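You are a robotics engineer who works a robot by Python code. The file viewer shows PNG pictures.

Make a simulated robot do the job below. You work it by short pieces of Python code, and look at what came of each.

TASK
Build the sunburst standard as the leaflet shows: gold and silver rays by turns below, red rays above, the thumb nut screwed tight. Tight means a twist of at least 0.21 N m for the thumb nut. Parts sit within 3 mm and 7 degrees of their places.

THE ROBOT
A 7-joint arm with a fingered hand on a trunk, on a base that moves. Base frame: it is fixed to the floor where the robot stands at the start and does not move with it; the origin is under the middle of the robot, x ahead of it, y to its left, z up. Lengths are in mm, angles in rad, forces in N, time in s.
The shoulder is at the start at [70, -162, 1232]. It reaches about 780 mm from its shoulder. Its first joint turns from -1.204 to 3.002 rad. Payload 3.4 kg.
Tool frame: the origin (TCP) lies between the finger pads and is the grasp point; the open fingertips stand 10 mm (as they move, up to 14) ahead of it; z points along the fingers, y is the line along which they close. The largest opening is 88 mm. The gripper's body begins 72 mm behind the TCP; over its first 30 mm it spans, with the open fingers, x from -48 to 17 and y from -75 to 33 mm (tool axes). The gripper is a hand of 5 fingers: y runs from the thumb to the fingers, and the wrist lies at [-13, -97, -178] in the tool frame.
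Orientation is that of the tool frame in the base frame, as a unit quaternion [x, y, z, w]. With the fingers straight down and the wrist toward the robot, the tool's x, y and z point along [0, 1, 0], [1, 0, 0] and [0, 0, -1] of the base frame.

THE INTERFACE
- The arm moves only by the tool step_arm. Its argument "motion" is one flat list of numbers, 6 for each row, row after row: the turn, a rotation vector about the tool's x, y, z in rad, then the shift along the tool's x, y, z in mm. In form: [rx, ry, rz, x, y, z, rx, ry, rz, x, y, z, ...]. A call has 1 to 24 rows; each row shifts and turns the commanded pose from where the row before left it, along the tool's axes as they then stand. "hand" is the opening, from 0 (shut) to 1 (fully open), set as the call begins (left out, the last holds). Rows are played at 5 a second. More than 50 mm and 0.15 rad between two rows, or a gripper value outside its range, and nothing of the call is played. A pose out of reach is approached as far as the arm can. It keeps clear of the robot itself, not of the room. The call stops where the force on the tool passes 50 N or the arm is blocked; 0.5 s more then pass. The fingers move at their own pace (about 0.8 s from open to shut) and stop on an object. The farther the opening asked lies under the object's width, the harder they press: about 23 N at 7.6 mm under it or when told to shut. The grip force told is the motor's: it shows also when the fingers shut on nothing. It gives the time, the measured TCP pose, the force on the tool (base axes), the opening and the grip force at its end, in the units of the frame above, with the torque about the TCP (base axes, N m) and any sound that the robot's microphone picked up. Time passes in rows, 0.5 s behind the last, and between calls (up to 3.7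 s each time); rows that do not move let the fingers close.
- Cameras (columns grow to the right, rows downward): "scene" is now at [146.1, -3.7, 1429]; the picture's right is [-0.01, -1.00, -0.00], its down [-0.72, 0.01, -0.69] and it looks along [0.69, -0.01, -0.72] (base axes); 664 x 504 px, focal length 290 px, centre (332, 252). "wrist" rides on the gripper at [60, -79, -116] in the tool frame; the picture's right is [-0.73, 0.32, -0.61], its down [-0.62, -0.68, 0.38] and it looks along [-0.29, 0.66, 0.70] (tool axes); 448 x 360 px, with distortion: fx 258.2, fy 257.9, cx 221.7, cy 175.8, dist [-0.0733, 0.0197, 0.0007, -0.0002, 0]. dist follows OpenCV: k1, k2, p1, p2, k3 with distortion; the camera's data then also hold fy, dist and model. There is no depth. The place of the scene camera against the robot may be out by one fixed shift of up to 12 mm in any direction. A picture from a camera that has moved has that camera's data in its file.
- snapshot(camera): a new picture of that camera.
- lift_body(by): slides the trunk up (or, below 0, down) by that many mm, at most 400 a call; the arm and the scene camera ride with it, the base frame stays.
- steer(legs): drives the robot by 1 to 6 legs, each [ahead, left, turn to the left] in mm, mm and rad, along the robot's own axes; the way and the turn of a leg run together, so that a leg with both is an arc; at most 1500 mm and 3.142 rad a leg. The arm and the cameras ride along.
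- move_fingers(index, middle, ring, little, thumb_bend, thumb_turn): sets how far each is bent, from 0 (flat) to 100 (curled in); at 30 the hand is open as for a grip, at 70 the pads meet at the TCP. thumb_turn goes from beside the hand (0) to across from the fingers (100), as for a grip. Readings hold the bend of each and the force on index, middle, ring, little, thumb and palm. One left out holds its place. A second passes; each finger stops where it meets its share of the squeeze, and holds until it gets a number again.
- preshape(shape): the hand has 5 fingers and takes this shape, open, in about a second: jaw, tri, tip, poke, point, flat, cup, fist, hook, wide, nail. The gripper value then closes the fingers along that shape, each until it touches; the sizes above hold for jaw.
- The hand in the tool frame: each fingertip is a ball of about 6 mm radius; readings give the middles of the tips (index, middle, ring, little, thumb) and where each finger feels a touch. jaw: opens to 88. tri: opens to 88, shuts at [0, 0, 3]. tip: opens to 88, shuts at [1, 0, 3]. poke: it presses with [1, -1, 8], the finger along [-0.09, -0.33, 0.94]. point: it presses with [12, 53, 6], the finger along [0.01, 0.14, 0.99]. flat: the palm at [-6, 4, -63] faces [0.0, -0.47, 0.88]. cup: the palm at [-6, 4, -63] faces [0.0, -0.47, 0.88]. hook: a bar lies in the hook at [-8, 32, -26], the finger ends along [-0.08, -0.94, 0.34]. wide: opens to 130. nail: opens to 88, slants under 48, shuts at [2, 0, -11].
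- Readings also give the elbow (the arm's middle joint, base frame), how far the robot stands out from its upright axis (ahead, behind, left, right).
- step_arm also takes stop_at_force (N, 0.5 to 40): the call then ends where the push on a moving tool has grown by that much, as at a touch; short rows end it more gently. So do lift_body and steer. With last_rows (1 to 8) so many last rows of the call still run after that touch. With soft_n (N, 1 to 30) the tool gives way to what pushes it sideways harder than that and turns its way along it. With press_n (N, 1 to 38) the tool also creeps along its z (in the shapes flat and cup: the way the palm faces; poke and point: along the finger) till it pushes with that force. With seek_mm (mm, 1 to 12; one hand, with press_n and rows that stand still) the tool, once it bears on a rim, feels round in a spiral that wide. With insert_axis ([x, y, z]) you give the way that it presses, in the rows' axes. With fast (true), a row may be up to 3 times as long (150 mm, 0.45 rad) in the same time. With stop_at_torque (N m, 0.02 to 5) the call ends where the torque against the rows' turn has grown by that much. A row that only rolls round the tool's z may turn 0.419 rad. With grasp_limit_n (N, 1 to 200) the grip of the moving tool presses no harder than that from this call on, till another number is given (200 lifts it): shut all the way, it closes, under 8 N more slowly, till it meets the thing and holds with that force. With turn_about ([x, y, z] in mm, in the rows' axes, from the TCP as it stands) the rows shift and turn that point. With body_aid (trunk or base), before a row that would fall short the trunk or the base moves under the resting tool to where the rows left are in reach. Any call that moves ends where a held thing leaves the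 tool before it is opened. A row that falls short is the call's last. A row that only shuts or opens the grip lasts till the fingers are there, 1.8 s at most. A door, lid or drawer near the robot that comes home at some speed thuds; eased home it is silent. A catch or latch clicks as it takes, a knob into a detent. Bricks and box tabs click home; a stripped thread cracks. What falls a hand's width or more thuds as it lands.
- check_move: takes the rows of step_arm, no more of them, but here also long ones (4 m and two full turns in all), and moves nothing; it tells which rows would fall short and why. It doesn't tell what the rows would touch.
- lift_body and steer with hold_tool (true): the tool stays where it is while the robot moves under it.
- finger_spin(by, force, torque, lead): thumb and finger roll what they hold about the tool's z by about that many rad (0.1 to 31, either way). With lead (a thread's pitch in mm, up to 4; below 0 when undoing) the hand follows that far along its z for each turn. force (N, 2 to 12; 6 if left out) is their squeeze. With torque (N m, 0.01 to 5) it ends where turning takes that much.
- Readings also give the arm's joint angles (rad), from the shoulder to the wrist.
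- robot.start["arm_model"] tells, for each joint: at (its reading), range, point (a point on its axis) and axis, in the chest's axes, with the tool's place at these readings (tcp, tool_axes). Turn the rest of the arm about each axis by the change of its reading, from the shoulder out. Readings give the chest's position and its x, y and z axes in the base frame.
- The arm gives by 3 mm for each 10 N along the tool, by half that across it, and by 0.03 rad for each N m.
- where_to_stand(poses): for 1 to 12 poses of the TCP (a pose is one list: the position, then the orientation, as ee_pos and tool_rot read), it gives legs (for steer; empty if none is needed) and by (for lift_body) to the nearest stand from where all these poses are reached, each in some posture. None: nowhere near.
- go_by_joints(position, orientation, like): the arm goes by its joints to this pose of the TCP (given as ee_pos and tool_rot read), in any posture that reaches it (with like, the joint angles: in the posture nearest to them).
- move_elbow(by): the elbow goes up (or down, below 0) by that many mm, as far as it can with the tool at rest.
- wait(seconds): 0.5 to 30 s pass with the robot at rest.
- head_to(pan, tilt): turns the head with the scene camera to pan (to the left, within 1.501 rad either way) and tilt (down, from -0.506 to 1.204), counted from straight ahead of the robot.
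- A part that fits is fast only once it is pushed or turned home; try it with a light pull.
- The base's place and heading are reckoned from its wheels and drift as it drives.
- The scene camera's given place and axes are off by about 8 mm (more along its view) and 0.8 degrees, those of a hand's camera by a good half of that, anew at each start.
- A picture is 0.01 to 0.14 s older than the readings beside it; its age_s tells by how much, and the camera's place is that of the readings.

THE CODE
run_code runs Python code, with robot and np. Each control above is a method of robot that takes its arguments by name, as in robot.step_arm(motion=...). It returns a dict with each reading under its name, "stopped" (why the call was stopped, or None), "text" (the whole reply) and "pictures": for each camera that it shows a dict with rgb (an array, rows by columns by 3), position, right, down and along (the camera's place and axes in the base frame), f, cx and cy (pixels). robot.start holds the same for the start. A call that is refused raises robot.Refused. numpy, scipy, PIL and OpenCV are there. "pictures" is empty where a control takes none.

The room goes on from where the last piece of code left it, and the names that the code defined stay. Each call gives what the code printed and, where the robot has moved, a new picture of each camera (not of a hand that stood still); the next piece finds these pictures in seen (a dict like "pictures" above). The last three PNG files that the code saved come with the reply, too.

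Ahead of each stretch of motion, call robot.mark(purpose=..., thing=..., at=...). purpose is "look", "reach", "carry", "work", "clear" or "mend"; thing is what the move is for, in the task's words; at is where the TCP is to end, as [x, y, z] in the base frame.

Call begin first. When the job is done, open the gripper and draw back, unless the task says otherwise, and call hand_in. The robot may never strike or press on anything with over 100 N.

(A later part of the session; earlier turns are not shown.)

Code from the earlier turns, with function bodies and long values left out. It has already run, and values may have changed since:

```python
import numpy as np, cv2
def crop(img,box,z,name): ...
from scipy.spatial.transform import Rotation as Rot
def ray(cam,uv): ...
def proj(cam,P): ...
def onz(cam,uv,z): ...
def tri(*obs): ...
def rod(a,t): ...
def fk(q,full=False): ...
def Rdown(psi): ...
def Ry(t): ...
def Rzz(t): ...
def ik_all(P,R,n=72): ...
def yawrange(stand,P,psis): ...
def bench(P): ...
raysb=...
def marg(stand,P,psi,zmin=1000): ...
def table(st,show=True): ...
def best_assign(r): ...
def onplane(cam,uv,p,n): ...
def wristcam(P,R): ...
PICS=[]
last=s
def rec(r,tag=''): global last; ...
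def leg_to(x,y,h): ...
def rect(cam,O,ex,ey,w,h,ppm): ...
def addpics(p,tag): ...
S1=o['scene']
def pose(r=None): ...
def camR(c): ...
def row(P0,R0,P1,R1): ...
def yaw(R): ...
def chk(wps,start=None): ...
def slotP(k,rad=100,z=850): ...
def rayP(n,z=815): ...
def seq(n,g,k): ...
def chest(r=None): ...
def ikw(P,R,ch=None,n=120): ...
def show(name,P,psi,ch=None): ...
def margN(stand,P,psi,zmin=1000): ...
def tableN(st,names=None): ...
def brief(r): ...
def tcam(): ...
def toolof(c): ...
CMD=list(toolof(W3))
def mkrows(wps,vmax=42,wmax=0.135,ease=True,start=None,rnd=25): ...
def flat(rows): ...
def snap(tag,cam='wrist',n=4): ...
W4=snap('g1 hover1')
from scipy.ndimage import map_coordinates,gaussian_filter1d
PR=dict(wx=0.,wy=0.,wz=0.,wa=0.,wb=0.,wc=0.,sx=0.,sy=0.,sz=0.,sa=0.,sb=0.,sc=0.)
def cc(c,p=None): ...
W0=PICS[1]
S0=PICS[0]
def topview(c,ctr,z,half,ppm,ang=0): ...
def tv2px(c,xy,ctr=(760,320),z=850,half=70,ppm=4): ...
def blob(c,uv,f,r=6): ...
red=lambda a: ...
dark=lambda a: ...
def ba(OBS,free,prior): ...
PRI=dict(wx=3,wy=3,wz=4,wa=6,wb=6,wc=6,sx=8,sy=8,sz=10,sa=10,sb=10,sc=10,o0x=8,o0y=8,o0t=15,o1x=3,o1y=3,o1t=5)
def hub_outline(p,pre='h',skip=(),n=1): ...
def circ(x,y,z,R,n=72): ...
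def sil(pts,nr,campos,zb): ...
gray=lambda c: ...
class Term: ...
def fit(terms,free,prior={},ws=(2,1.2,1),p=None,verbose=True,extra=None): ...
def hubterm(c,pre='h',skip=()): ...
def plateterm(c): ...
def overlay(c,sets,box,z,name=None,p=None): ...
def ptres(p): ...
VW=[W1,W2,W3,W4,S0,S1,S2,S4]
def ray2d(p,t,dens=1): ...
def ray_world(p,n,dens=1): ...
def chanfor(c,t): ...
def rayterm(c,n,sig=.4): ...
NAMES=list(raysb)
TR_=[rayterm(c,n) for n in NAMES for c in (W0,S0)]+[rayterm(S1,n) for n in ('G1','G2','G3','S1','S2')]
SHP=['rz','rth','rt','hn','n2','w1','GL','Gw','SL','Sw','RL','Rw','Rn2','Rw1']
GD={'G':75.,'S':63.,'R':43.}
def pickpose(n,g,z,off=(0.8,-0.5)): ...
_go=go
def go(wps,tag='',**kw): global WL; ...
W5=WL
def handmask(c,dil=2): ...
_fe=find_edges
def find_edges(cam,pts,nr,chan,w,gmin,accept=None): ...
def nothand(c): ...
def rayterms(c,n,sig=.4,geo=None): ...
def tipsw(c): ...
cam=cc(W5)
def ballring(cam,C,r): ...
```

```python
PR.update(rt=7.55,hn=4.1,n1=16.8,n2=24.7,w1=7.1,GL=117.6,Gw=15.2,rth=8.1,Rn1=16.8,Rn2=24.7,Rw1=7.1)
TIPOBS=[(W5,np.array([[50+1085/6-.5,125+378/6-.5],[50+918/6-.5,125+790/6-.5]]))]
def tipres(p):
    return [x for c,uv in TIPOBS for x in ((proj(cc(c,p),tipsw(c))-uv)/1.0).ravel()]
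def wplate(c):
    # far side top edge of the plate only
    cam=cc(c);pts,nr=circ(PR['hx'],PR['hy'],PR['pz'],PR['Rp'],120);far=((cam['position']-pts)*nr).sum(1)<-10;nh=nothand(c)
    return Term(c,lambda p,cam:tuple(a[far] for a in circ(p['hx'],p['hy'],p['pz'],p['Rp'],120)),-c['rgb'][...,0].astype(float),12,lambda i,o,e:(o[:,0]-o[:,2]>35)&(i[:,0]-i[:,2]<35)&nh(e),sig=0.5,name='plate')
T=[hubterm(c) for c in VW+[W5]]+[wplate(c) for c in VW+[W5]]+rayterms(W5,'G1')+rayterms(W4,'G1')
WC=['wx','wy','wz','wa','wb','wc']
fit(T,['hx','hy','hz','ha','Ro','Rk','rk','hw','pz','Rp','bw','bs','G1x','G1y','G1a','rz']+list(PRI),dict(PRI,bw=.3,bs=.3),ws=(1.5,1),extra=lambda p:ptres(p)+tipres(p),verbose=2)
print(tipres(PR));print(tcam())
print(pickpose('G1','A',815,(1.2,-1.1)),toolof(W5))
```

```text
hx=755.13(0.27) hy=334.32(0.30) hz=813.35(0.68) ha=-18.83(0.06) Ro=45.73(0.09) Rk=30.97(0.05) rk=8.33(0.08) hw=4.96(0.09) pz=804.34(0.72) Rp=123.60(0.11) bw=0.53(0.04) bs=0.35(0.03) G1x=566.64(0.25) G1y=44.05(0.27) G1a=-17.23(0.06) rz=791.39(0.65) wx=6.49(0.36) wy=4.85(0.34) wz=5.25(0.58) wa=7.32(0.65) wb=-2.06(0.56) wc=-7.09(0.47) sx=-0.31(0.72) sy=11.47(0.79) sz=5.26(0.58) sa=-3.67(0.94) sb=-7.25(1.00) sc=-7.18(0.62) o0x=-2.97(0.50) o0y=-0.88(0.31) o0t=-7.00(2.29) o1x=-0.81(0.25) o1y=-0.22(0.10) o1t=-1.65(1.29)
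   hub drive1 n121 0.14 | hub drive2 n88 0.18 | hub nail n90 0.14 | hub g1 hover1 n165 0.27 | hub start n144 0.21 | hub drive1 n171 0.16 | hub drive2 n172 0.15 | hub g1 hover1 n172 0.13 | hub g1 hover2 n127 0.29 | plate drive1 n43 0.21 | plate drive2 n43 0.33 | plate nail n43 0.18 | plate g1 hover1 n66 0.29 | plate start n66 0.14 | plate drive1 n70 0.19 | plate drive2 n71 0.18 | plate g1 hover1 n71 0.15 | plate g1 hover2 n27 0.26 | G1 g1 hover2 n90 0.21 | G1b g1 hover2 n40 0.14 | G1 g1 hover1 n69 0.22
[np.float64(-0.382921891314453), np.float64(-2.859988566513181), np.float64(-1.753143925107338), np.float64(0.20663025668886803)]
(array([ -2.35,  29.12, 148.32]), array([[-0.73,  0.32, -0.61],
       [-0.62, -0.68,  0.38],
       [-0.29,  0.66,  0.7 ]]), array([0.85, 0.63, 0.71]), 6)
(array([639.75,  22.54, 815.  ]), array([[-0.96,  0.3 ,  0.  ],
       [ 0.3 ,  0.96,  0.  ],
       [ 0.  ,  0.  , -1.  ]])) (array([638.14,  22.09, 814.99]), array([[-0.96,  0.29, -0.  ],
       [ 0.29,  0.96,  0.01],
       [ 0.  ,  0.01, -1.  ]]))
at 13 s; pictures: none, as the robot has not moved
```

```python
def step(rows,tag='',**kw):
    global WL
    r=rec(robot.step_arm(motion=flat(rows),**kw),tag);brief(r);WL=snap(tag);P,R=toolof(WL)
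    print('  true',P,'tips',last['fingertips'][0],last['fingertips'][4]);return r
Z6=[0]*6
P,R=pickpose('G1','A',784,(1.2,-1.1))
err=toolof(W5)[0]-CMD[0]
r=go([(P-err*.7,R)],'g1 down',vmax=16,stop_at_force=None) if False else go([(P-err*.7,R)],'g1 down',vmax=16)
r=step([Z6]*4,'g1 press',press_n=3);print(r['text'])
```

```text
t 14.5 stop None pos [639.2, 21.9, 784.8] psi_b 88.4 F [-1.1, -0.5, 0.1] M [0.0, 0.0, -0.01] w 35.7 ff 0.0 fingers [0.2, 0.0, 0.1, 0.0, 0.0, 0.0] 
  q [0.48, 1.272, -2.007, 1.51, -1.834, -0.513, 2.847] chest z 1331.0 
  true [639.81  21.67 784.93] err [ 1.43 -0.69  0.92] rot mrad [6.82 2.9  6.37] tips [1.5, 22.6, -11.2] [0.9, -24.9, -12.5]
t 15.7 stop None pos [638.0, 22.5, 784.2] psi_b 88.3 F [0.5, -1.4, 4.0] M [0.11, -0.02, -0.07] w 36.3 ff 0.1 fingers [3.9, 0.0, 0.0, 0.0, 0.0, 0.0] 
  q [0.476, 1.267, -2.005, 1.504, -1.833, -0.52, 2.847] chest z 1331.0 
  true [639.76  22.24 782.79] tips [1.5, 22.6, -11.2] [0.9, -24.9, -12.5]
time: 15.7
ee_pos: [638.0, 22.5, 784.2]
tool_rot: [0.147, 0.989, 0.005, -0.002]
contact_force: [0.5, -1.4, 4.0]
mean force: [0.0, -1.01, 2.21]
moment: [0.11, -0.02, -0.07]
width: 36.3
finger_force: 0.1
shape: nail
bend: [63.0, 93.0, 95.0, 96.0, 42.0, 100.0]
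finger forces: [3.9, 0.0, 0.0, 0.0, 0.0, 0.0]
fingertips: [[1.5, 22.6, -11.2], [-8.2, -3.5, -38.7], [-21.0, -5.5, -46.1], [-30.0, -7.3, -52.0], [0.9, -24.9, -12.5]]
touch: [[0.2, 35.6, -9.9], -, -, -, -]
joint angles: [0.476, 1.267, -2.005, 1.504, -1.833, -0.52, 2.847]
elbow: [627.9, -98.7, 1221.8]
joints allow a turn about the tool's z of: [2.269, -0.524]
trunk travel left (down, up): [-818.0, 122.0]
robot x, y, heading: [272.5, 194.6, 0.631]
stands out: [261.0, 261.0, 261.0, 513.0]
chest position: [272.0, 190.5, 1331.0]
chest axes: [[0.8049, 0.5934, 0.0006], [-0.5934, 0.8049, 0.0024], [0.0009, -0.0023, 1.0]]
head pan, tilt: [-0.948, 0.951]
at 16 s; pictures: scene, wrist
```

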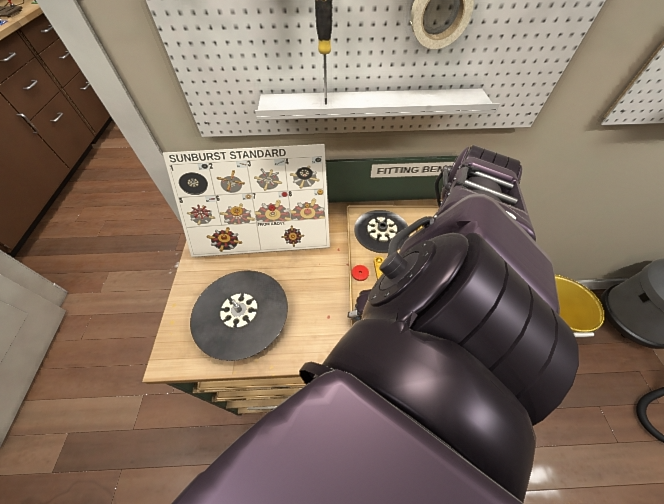

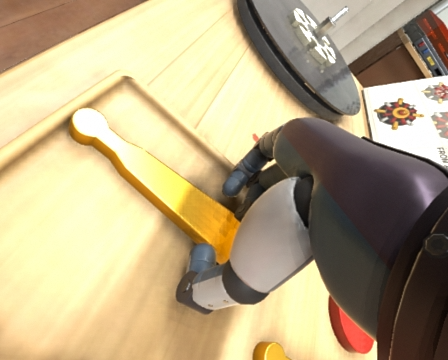

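```python
robot.mark(purpose='reach',thing='first gold ray',at=[636.8,12.6,778.])
r=step([[0,0,0,0,-2.5,0]]*4+[Z6]*3,'g1 press2',press_n=3,hand=31/88);print(r['touch'],r.get('mean force'))
crop(WL['rgb'],(50,90,290,320),5,'a.png')
```

```text
t 17.4 stop None pos [637.1, 15.3, 781.5] psi_b 87.8 F [0.3, 1.4, 1.1] M [0.05, 0.01, 0.02] w 31.4 ff 0.1 fingers [2.2, 0.0, 0.0, 0.0, 0.0, 0.0] 
  q [0.456, 1.269, -2.007, 1.492, -1.822, -0.541, 2.838] chest z 1331.0 
  true [637.17  15.43 782.02] tips [1.1, 21.0, -11.1] [0.6, -22.1, -12.5]
[[3.7, 19.1, -3.9], None, None, None, None] [0.23, 0.74, 2.23]
at 17 s; pictures: scene, wrist, a.png
```

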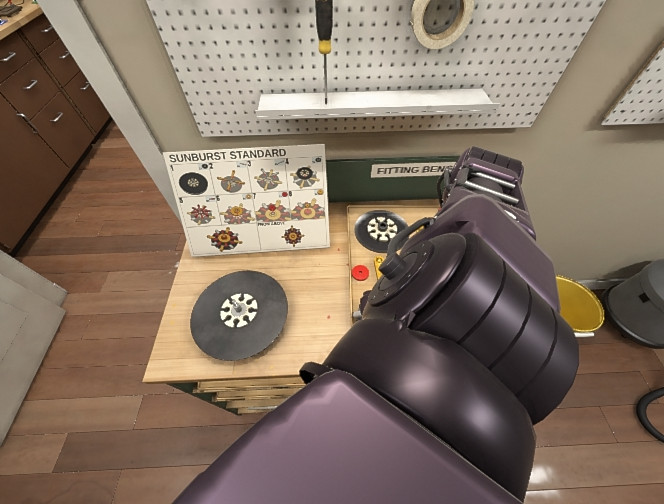

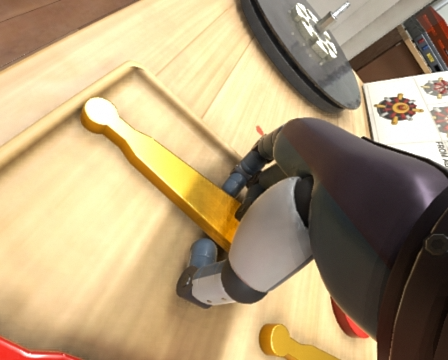

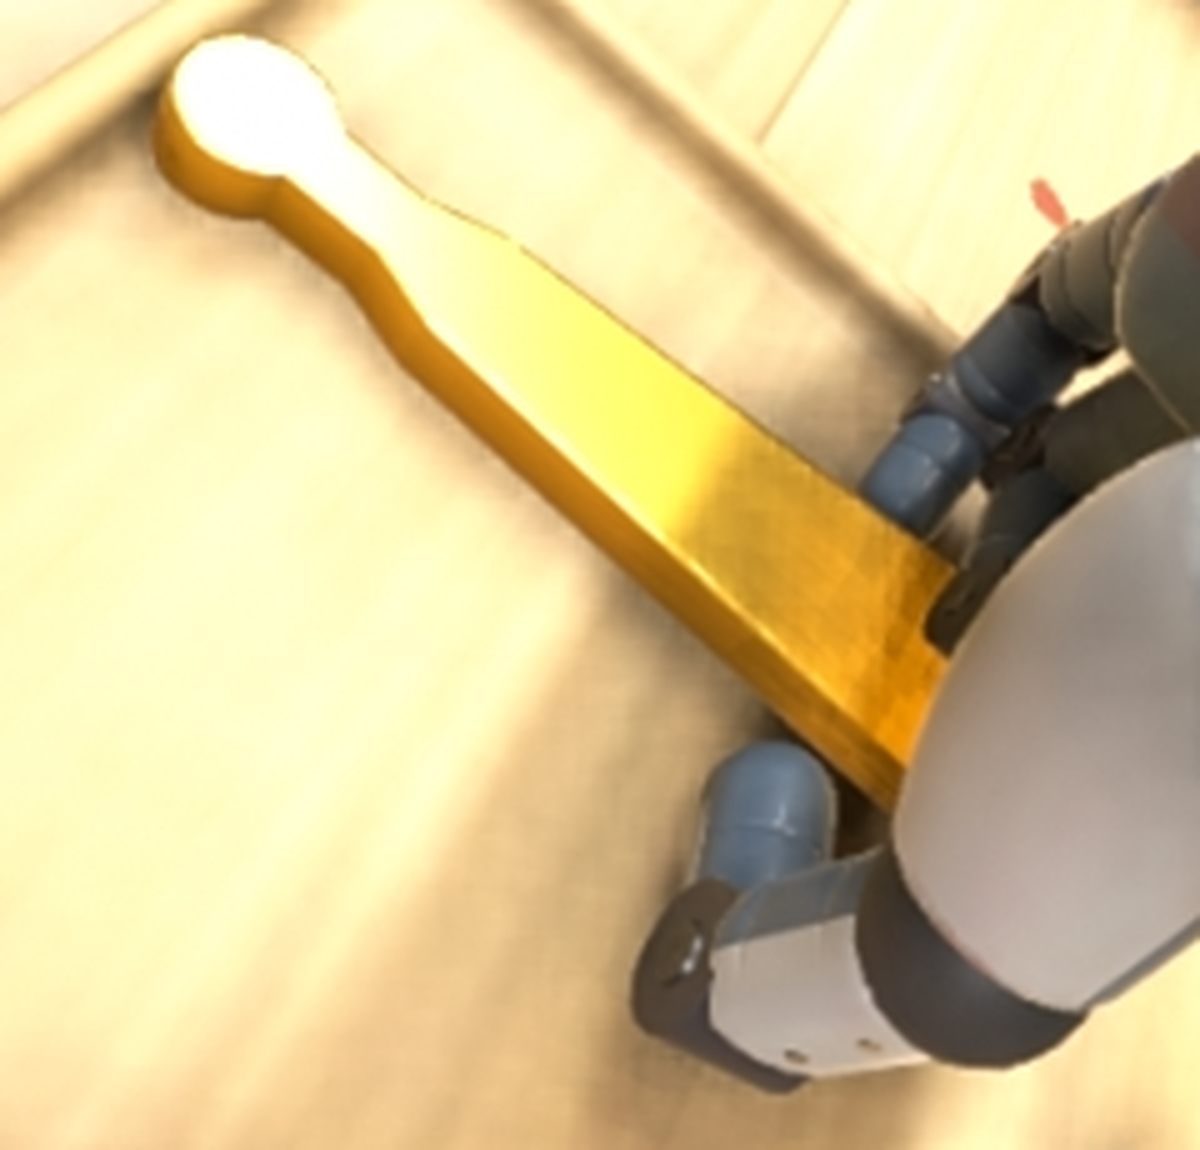

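```python
W6=[c for c in PICS if c['tag']=='g1 press'][-1];W7=WL
for c in (W6,W7):
    p=dict(PR);fit(rayterms(c,'G1'),['G1x','G1y','G1a','rz'],ws=(5,3,2,1.5),p=p)
    P,R=toolof(c);th=np.radians(p['G1a']);print(R.T@(np.array([p['G1x']+75*np.cos(th),p['G1y']+75*np.sin(th),p['rz']])-P))
cam=cc(W7)
overlay(W7,[(ray_world(p,'G1',2)[0],(0,0,255)),(ray_world(p,'G1',2)[0]-[0,0,PR['rth']],(0,255,255))]+[(ballring(cam,t,6),(255,0,0)) for t in tipsw(W7)],(50,90,290,320),5,'a.png');
```

```text
G1x=565.69(0.07) G1y=42.30(0.33) G1a=-17.23(0.07) rz=791.07(0.45)
   G1 g1 press n83 0.23 | G1b g1 press n37 0.15
[ 1.74 -2.69 -8.3 ]
G1x=565.16(0.08) G1y=43.34(0.40) G1a=-17.42(0.06) rz=791.80(0.50)
   G1 g1 press2 n83 0.28 | G1b g1 press2 n44 0.15
[ 2.02  5.1  -9.77]
at 17 s; pictures: a.png
```

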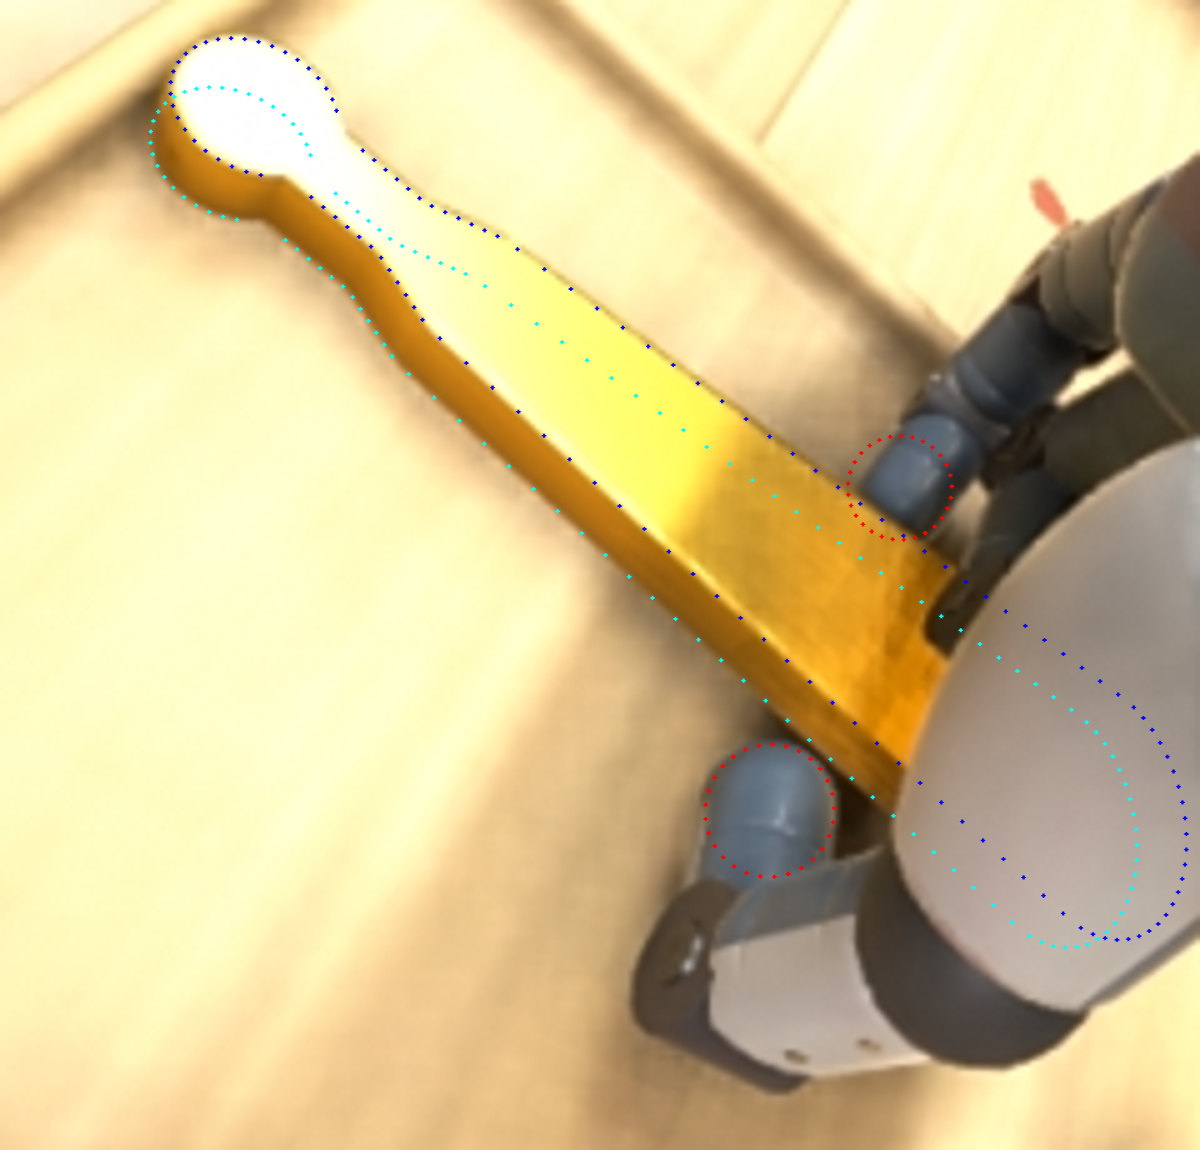

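```python
robot.mark(purpose='reach',thing='first gold ray',at=[637.,15.,782.])
r=step([Z6]*5,'g1 shut',press_n=3,hand=0,grasp_limit_n=5);print(r['touch'],r.get('mean force'))
crop(WL['rgb'],(50,90,290,320),5,'a.png')
```

```text
t 19.6 stop None pos [635.7, 14.0, 782.1] psi_b 87.7 F [0.7, -1.1, 3.3] M [0.03, 0.03, -0.06] w 19.9 ff 4.9 fingers [7.5, 0.0, 0.1, 0.0, 5.8, 0.0] 
  q [0.456, 1.269, -2.007, 1.492, -1.82, -0.541, 2.838] chest z 1331.0 
  true [637.16  14.8  781.71] tips [3.3, 15.0, -10.5] [2.4, -16.7, -10.4]
[[2.3, 12.5, -8.2], None, None, None, [0.0, -12.3, -8.4]] [1.01, -0.57, 3.36]
at 20 s; pictures: scene, wrist, a.png
```

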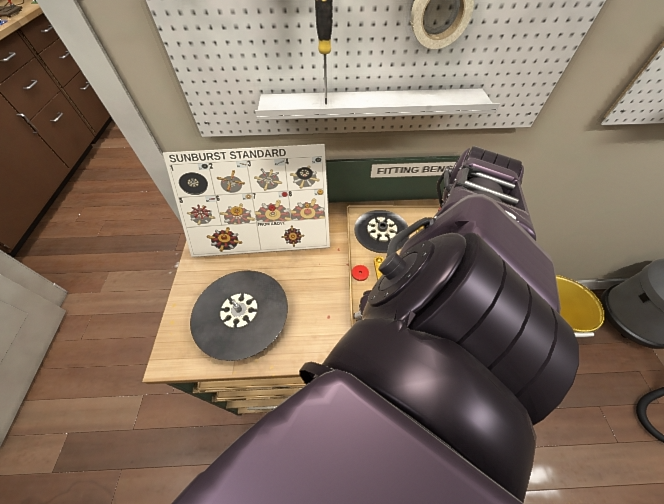

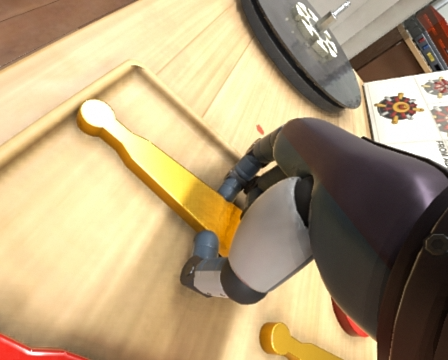

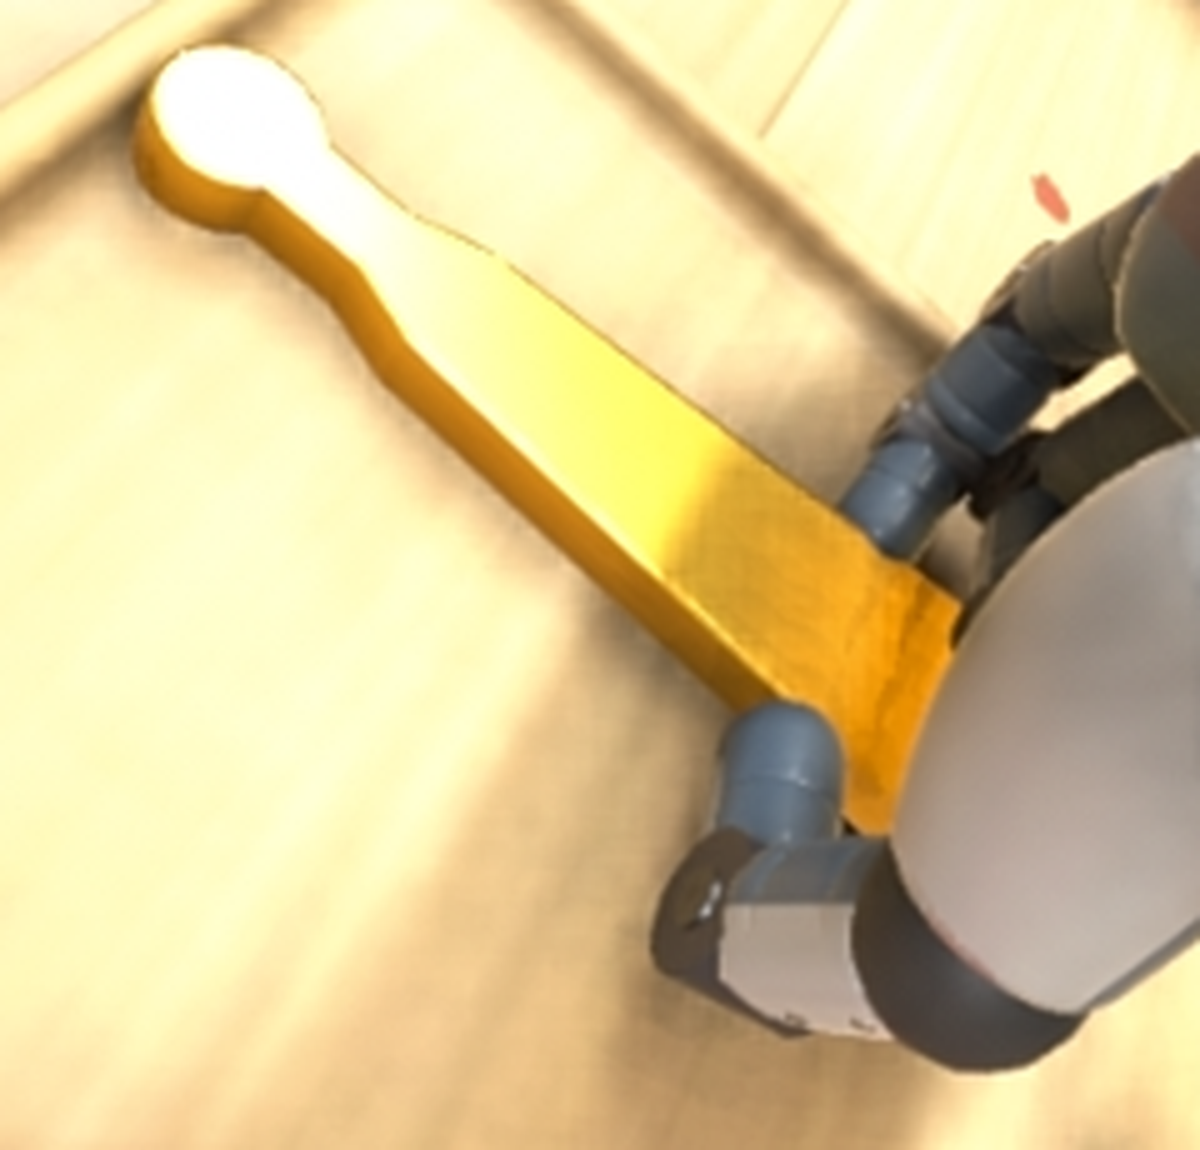

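```python
CMD[:]=toolof(WL);W8=WL
robot.mark(purpose='carry',thing='first gold ray',at=[float(x) for x in CMD[0]+[0,0,32]])
r=go([(CMD[0]+[0,0,32],CMD[1])],'g1 lift',vmax=8,ease=False);print(r['touch'])
W9=WL
crop(WL['rgb'],(50,90,290,320),5,'a.png')
```

```text
t 20.8 stop None pos [634.8, 14.3, 812.2] psi_b 88.0 F [-0.6, -0.2, -0.5] M [0.01, 0.01, -0.04] w 19.6 ff 4.7 fingers [4.5, 0.1, 0.0, 0.1, 4.4, 0.0] 
  q [0.487, 1.379, -1.986, 1.634, -1.812, -0.48, 2.782] chest z 1331.0 
  true [636.21  13.55 813.36] err [-0.95 -1.25 -0.35] rot mrad [-0.57 -2.24  0.21] tips [2.6, 16.5, -9.8] [2.4, -16.7, -10.4]
[[2.5, 11.1, -9.0], None, None, None, [-0.2, -11.7, -10.2]]
at 21 s; pictures: scene, wrist, a.png
```

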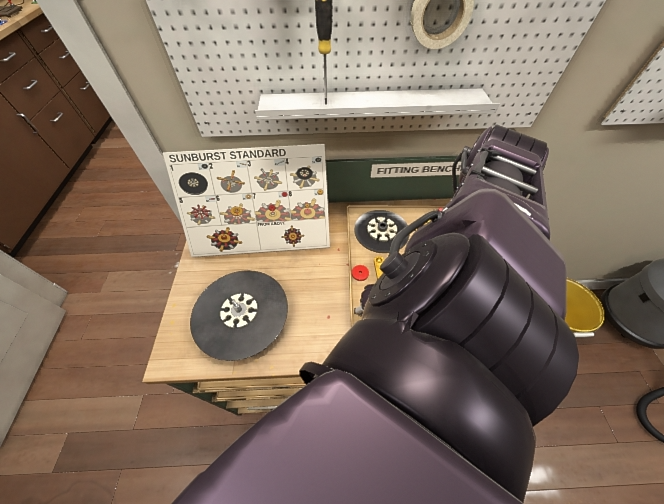

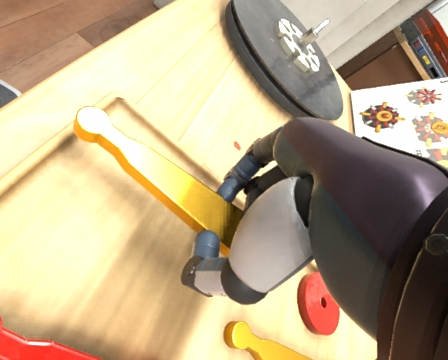

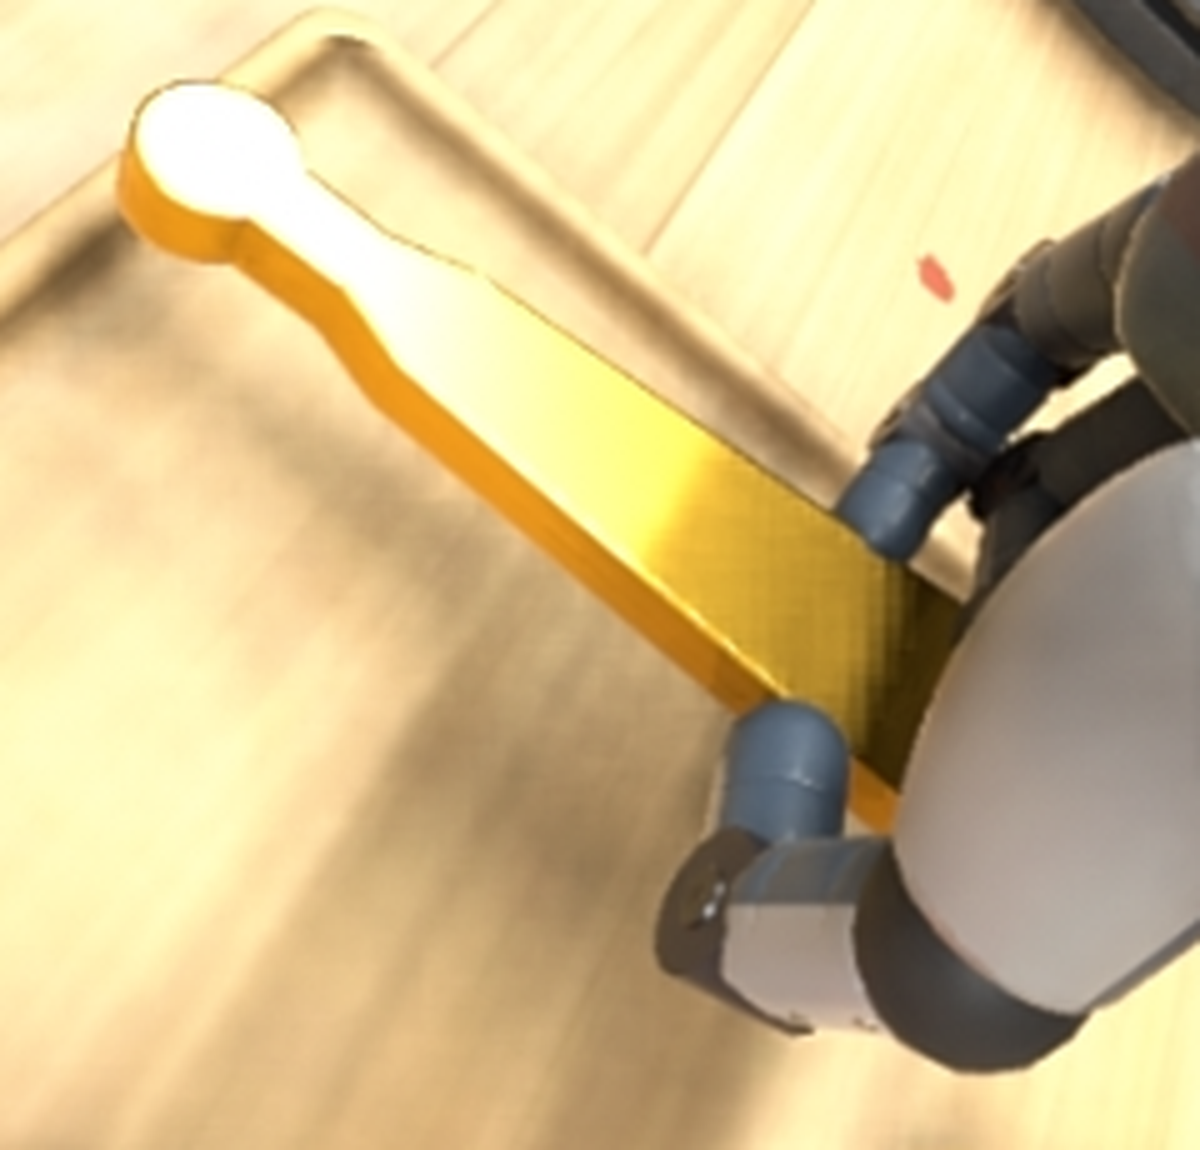

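```python
def inhand(p,g):
    B=np.diag([-1.,1,-1]) if g=='A' else np.diag([1.,-1,-1])
    return np.array([p['ix'],p['iy'],p['iz']]),B@Rot.from_euler('ZYX',[p['ia'],p['ip'],p['ir']],degrees=True).as_matrix()
def held_pose(p,c,t,g):
    P,R=toolof(c);o,M=inhand(p,g);Rw=R@M;return P+R@o-Rw[:,0]*GD[t],Rw
def held_geo(c,t,g,dens=2,dz=0):
    def geo(p):
        q,m=ray2d(p,t,dens);O,Rw=held_pose(p,c,t,g)
        return O+np.c_[q,np.full(len(q),-dz*p['rth'])]@Rw.T,np.c_[m,np.zeros(len(q))]@Rw.T
    return geo
def handmask(c):
    m=np.zeros((360,448),np.uint8)
    cv2.fillPoly(m,[np.array([(448,175),(360,135),(300,115),(272,125),(252,140),(240,160),(250,175),(240,207),(229,240),(227,262),(190,258),(176,275),(176,300),(210,317),(262,308),(314,262),(332,305),(375,345),(375,360),(448,360)])],1)
    cam=cc(c);t=tipsw(c);a,b=proj(cam,t);I=lambda x:(int(round(x[0])),int(round(x[1])))
    cv2.line(m,I(a),(262,150),1,24);cv2.line(m,I(b),I(b+[-3,35]),1,31)
    return m>0
def heldterms(c,t,g,sig=.4):
    nh=nothand(c);im=c['rgb'].astype(float);g0=held_geo(c,t,g);g1=held_geo(c,t,g,dz=1)
    cam=cc(c);pts,nr=g0(PR);v=cam['position']-pts;facing=(v*nr).sum(1)/np.linalg.norm(v,axis=1)
    wall=facing*PR['rth']*cam['f']/np.linalg.norm(v,axis=1);top=(wall<0)|(wall>3);bot=wall>3
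    acc=lambda i,o,e:nh(e)
    return [Term(c,lambda p,cam:tuple(a[top] for a in g0(p)),im,12,acc,sig=sig,name='top'),Term(c,lambda p,cam:tuple(a[bot] for a in g1(p)),im,12,acc,sig=sig*1.3,name='bot')]
IH=['ix','iy','iz','ia','ip','ir']
PR.update(ix=2.,iy=0.,iz=-11.,ia=0.,ip=0.,ir=0.)
fit(heldterms(W8,'G','A'),['ix','iy','ia'],ws=(6,4,2))
fit(heldterms(W8,'G','A'),IH,ws=(2,1.5))
fit(heldterms(W9,'G','A'),['ix','iy','ia'],ws=(8,6,4,2))
fit(heldterms(W9,'G','A'),IH,ws=(3,2,1.5))
def showheld(c,t,g,name,box=(50,60,330,320),z=4,more=[]):
    return overlay(c,[(held_geo(c,t,g)(PR)[0],(0,0,255)),(held_geo(c,t,g,dz=1)(PR)[0],(0,255,255))]+more,box,z,name)
showheld(W9,'G','A','a.png');
```

```text
ix=1.92(0.07) iy=0.50(0.07) ia=-1.31(0.07)
   top g1 shut n82 0.31 | bot g1 shut n38 0.15
ix=2.06(0.15) iy=1.64(0.68) iz=-9.34(1.01) ia=-0.78(0.51) ip=0.79(0.75) ir=0.00(0.38)
   top g1 shut n78 0.22 | bot g1 shut n37 0.19
ix=0.35(0.07) iy=1.56(0.07) ia=2.27(0.09)
   top g1 lift n80 0.60 | bot g1 lift n37 0.58
ix=2.13(0.17) iy=2.78(0.64) iz=-7.46(0.96) ia=0.45(0.47) ip=-1.79(0.70) ir=-0.79(0.39)
   top g1 lift n81 0.22 | bot g1 lift n38 0.18
at 21 s; pictures: a.png
```

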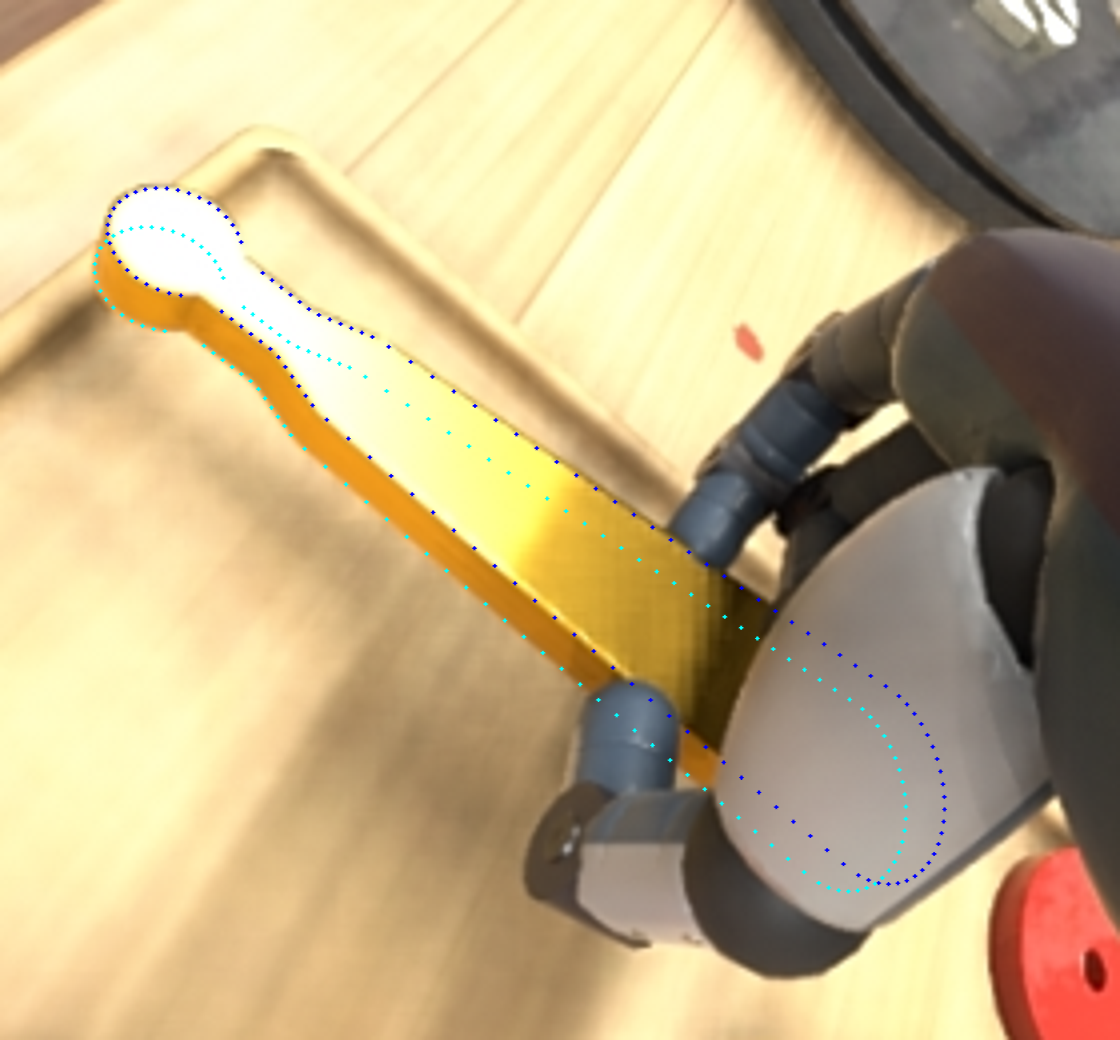

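```python
for c,nm in ((W4,'W4'),(W5,'W5'),(W6,'W6'),(W7,'W7'),(W8,'W8'),(W9,'W9')):
    p=dict(PR);cam=cc(c)
    uv=proj(cam,np.array([681.5,116.3,779]))[0];b=blob(c,uv,red,7)
    t=hubterm(c);fit([t],['hy','hz'],p=p,ws=(2,1),verbose=False)
    t2=hubterm(c);q=dict(PR);fit([t2],['hx','hz'],p=q,ws=(2,1),verbose=False)
    g=dict(PR)
    if nm!='W4':fit(rayterms(c,'G2'),['G2x','G2y'],p=g,ws=(8,5,3,1.5),verbose=False)
    print(nm,'speck',onz(cam,b,779)[:2],'hub dx,dz %.2f %.2f'%(q['hx']-PR['hx'],q['hz']-PR['hz']),'G2 %.2f %.2f'%(g['G2x'],g['G2y']),'ee-true',np.array(c['ee_pos'])-toolof(c)[0],1e3*Rot.from_matrix(pose(c)[1]@toolof(c)[1].T).as_rotvec())
```

```text
W4 speck [681.36 115.93] hub dx,dz 0.11 -0.50 G2 686.80 -39.93 ee-true [-1.23  0.61  1.44] [ 1.14  2.14 -0.43]
W5 speck [680.51 114.76] hub dx,dz -0.40 0.26 G2 687.50 -37.86 ee-true [-1.84  0.51 -0.89] [3.23 0.07 0.98]
W6 speck [677.23 112.3 ] hub dx,dz -1.02 -0.69 G2 685.12 -38.82 ee-true [-1.76  0.26  1.41] [ 0.55  1.85 -0.98]
W7 speck [678.54 114.44] hub dx,dz -2.20 0.46 G2 685.90 -37.03 ee-true [-0.07 -0.13 -0.52] [ 0.03 -0.85 -1.12]
W8 speck [678.5  114.58] hub dx,dz -2.32 0.57 G2 685.95 -36.90 ee-true [-1.46 -0.8   0.39] [-2.5  -0.66 -2.58]
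W9 speck [678.77 115.31] hub dx,dz -2.49 1.37 G2 685.76 -37.70 ee-true [-1.41  0.75 -1.16] [0.04 1.28 1.47]
at 21 s; pictures: none, as the robot has not moved
```

```python
P,R=toolof(W8);cam=cc(W8);los=(P+R@np.array([2,0,-11.]))-cam['position'];los/=np.linalg.norm(los)
dcam=-los*2.7/abs(los[2]);d=camR(W8).T@dcam;print(dcam,d)
for k,v in zip(('wx','wy','wz'),d):PR[k]+=v
for k in ('hz','pz','rz'):PR[k]+=2.7
PR['hx']+=dcam[0]-1.5;PR['hy']+=dcam[1]
PR.update(ix=2.,iy=-0.3,iz=-12.,ia=-1.3,ip=0.,ir=0.)
fit(heldterms(W8,'G','A'),['ix','iy','ia'],ws=(4,2))
fit(heldterms(W8,'G','A'),['ix','iy','ia','rt','hn','n1','n2','w1','Gw','rth'],ws=(2,1.5))
fit(heldterms(W9,'G','A'),['ix','iy','ia'],ws=(8,6,4,2))
fit(heldterms(W9,'G','A'),IH,dict(iy=(-0.3,.3)),ws=(3,2,1.5))
def placepose(k,t,g,gap,p=None,pre='h',level=False):
    """tool pose that puts the tail over keyhole k, tail bottom 'gap' above the hub top"""
    p=p or PR;a=np.radians(p[pre+'a']+45*k);o,M=inhand(p,g)
    if level:R=Rzz(a)@M.T
    else:
        R=Rdown(a+(np.pi/2 if g=='A' else -np.pi/2));x=(R@M)[:,0];R=Rzz(a-np.arctan2(x[1],x[0]))@R
    Rw=R@M;tail=R@o-Rw[:,0]*GD[t]-Rw[:,2]*p['rth']
    K=np.array([p[pre+'x']+p['Rk']*np.cos(a),p[pre+'y']+p['Rk']*np.sin(a),p[pre+'z']+gap])
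    return K-tail,R
P,R=placepose(0,'G','A',12);print(P)
robot.mark(purpose='carry',thing='first gold ray',at=[float(x) for x in P-[0,0,20]])
r=go([(CMD[0]+[15,25,30],CMD[1]),(P+[-10,-25,22],R),(P,R)],'g1 over')
```

```text
[-1.81 -1.48  2.7 ] [ 0.09 -0.5  -3.54]
ix=3.66(0.07) iy=-0.23(0.07) ia=-1.30(0.07)
   top g1 shut n81 0.27 | bot g1 shut n37 0.22
ix=3.63(0.08) iy=-0.10(0.10) ia=-1.25(0.10) rt=7.60(0.05) hn=4.12(0.07) n1=16.88(0.39) n2=25.31(0.58) w1=7.39(0.14) Gw=14.99(0.26) rth=8.25(0.11)
   top g1 shut n80 0.24 | bot g1 shut n36 0.16
ix=1.86(0.07) iy=-0.23(0.07) ia=1.77(0.08)
   top g1 lift n82 0.65 | bot g1 lift n37 0.68
ix=3.56(0.18) iy=0.08(0.27) iz=-11.35(0.42) ia=-0.44(0.29) ip=-3.06(0.44) ir=-1.31(0.35)
   top g1 lift n82 0.28 | bot g1 lift n37 0.31
[855.02 297.79 828.94]
t 23.5 stop None pos [853.8, 297.1, 827.8] psi_b 87.1 F [0.0, -0.2, -0.5] M [0.01, 0.01, 0.0] w 19.5 ff 5.2 fingers [4.2, 0.0, 0.1, 0.1, 4.3, 0.0] 
  q [0.885, 0.754, -1.588, 0.955, -1.044, 0.347, 2.201] chest z 1330.6 
  true [854.23 296.21 826.37] err [-0.78 -1.58 -2.57] rot mrad [2.03 3.94 4.21] tips [3.3, 15.1, -10.6] [2.2, -16.8, -11.7]
at 24 s; pictures: scene, wrist
```

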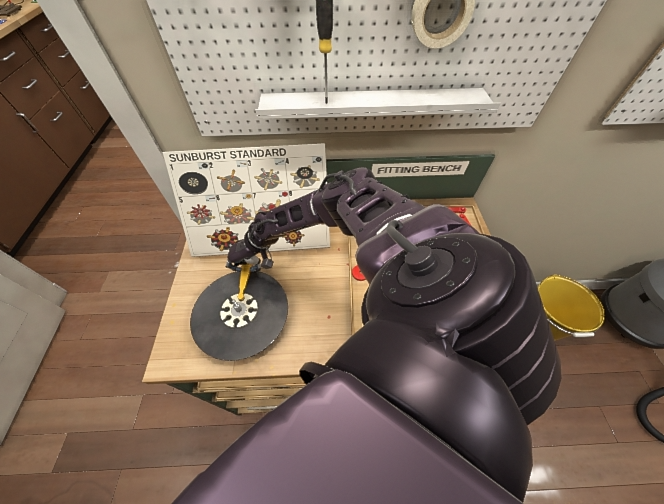

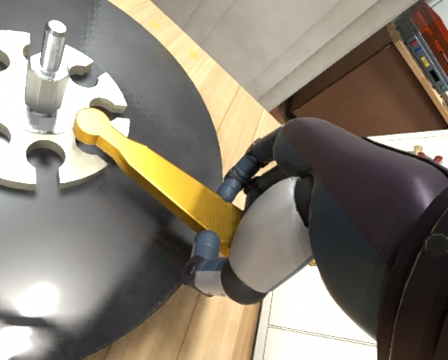

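```python
W10=WL
def polymask(c,polys,dil=3):
    m=np.zeros(c['rgb'].shape[:2],np.uint8);cam=cc(c)
    for pts in polys:
        pts=pts[((pts-cam['position'])@cam['along'])>20]
        if len(pts)<3:continue
        uv=np.clip(proj(cam,pts),-2000,2000).astype(np.float32);cv2.fillConvexPoly(m,cv2.convexHull(uv).round().astype(np.int32),1)
    return cv2.dilate(m,np.ones((2*dil+1,2*dil+1),np.uint8))>0
def postpolys(p,pre='h'):
    x,y,z=p['hx'],p['hy'],p['hz']
    return [np.vstack([circ(x,y,z,9.5,16)[0],circ(x,y,z+29,9.5,16)[0]]),np.vstack([circ(x,y,z,4,16)[0],circ(x,y,z+53,4,16)[0]])]
def heldpolys(c,t,g,p):
    a=held_geo(c,t,g,1)(p)[0];b=held_geo(c,t,g,1,dz=1)(p)[0];q=ray2d(p,t,1)[0]
    return [np.vstack([a[m],b[m]]) for m in (q[:,0]<8,(q[:,0]>5)&(q[:,0]<19),q[:,0]>16)]
def hubterm2(c,p,polys,pre='h',skip=(),sig=.3):
    m=polymask(c,polys)|(handmask(c) if c['cam']=='wrist' else False);H,W=m.shape
    free=lambda e:~m[np.clip(e[:,1].round().astype(int),0,H-1),np.clip(e[:,0].round().astype(int),0,W-1)]
    return Term(c,lambda p,cam:hub_outline(p,pre,skip,2),gray(c),12,lambda i,o,e:(i.min(1)>130)&free(e),sig=sig,name='hub')
fit(heldterms(W10,'G','A'),IH,dict(iy=(-0.7,.3)),ws=(3,2,1.5))
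p=dict(PR);pol=postpolys(p)+heldpolys(W10,'G','A',p)
fit([hubterm2(W10,p,pol)],['hx','hy','ha'],p=p,ws=(6,4,2))
pol=postpolys(p)+heldpolys(W10,'G','A',p)
fit([hubterm2(W10,p,pol)],['hx','hy','ha','hz','Ro','rk','hw'],p=p,ws=(2,1.5))
showheld(W10,'G','A','a.png',(0,10,200,210),7,[(hub_outline(p,n=2)[0],(255,0,0))])
crop(W10['rgb'],(0,10,200,210),7,'b.png')
```

```text
ix=2.89(0.17) iy=-0.72(0.27) iz=-12.39(0.41) ia=0.96(0.29) ip=-1.97(0.44) ir=-0.77(0.34)
   top g1 over n77 0.20 | bot g1 over n35 0.55
hx=753.81(0.04) hy=331.54(0.04) ha=-18.70(0.06)
   hub g1 over n149 0.59
hx=753.76(0.04) hy=333.33(0.13) ha=-18.84(0.04) hz=813.40(0.20) Ro=46.11(0.07) rk=8.15(0.02) hw=4.62(0.04)
   hub g1 over n153 0.26
at 24 s; pictures: a.png, b.png
```

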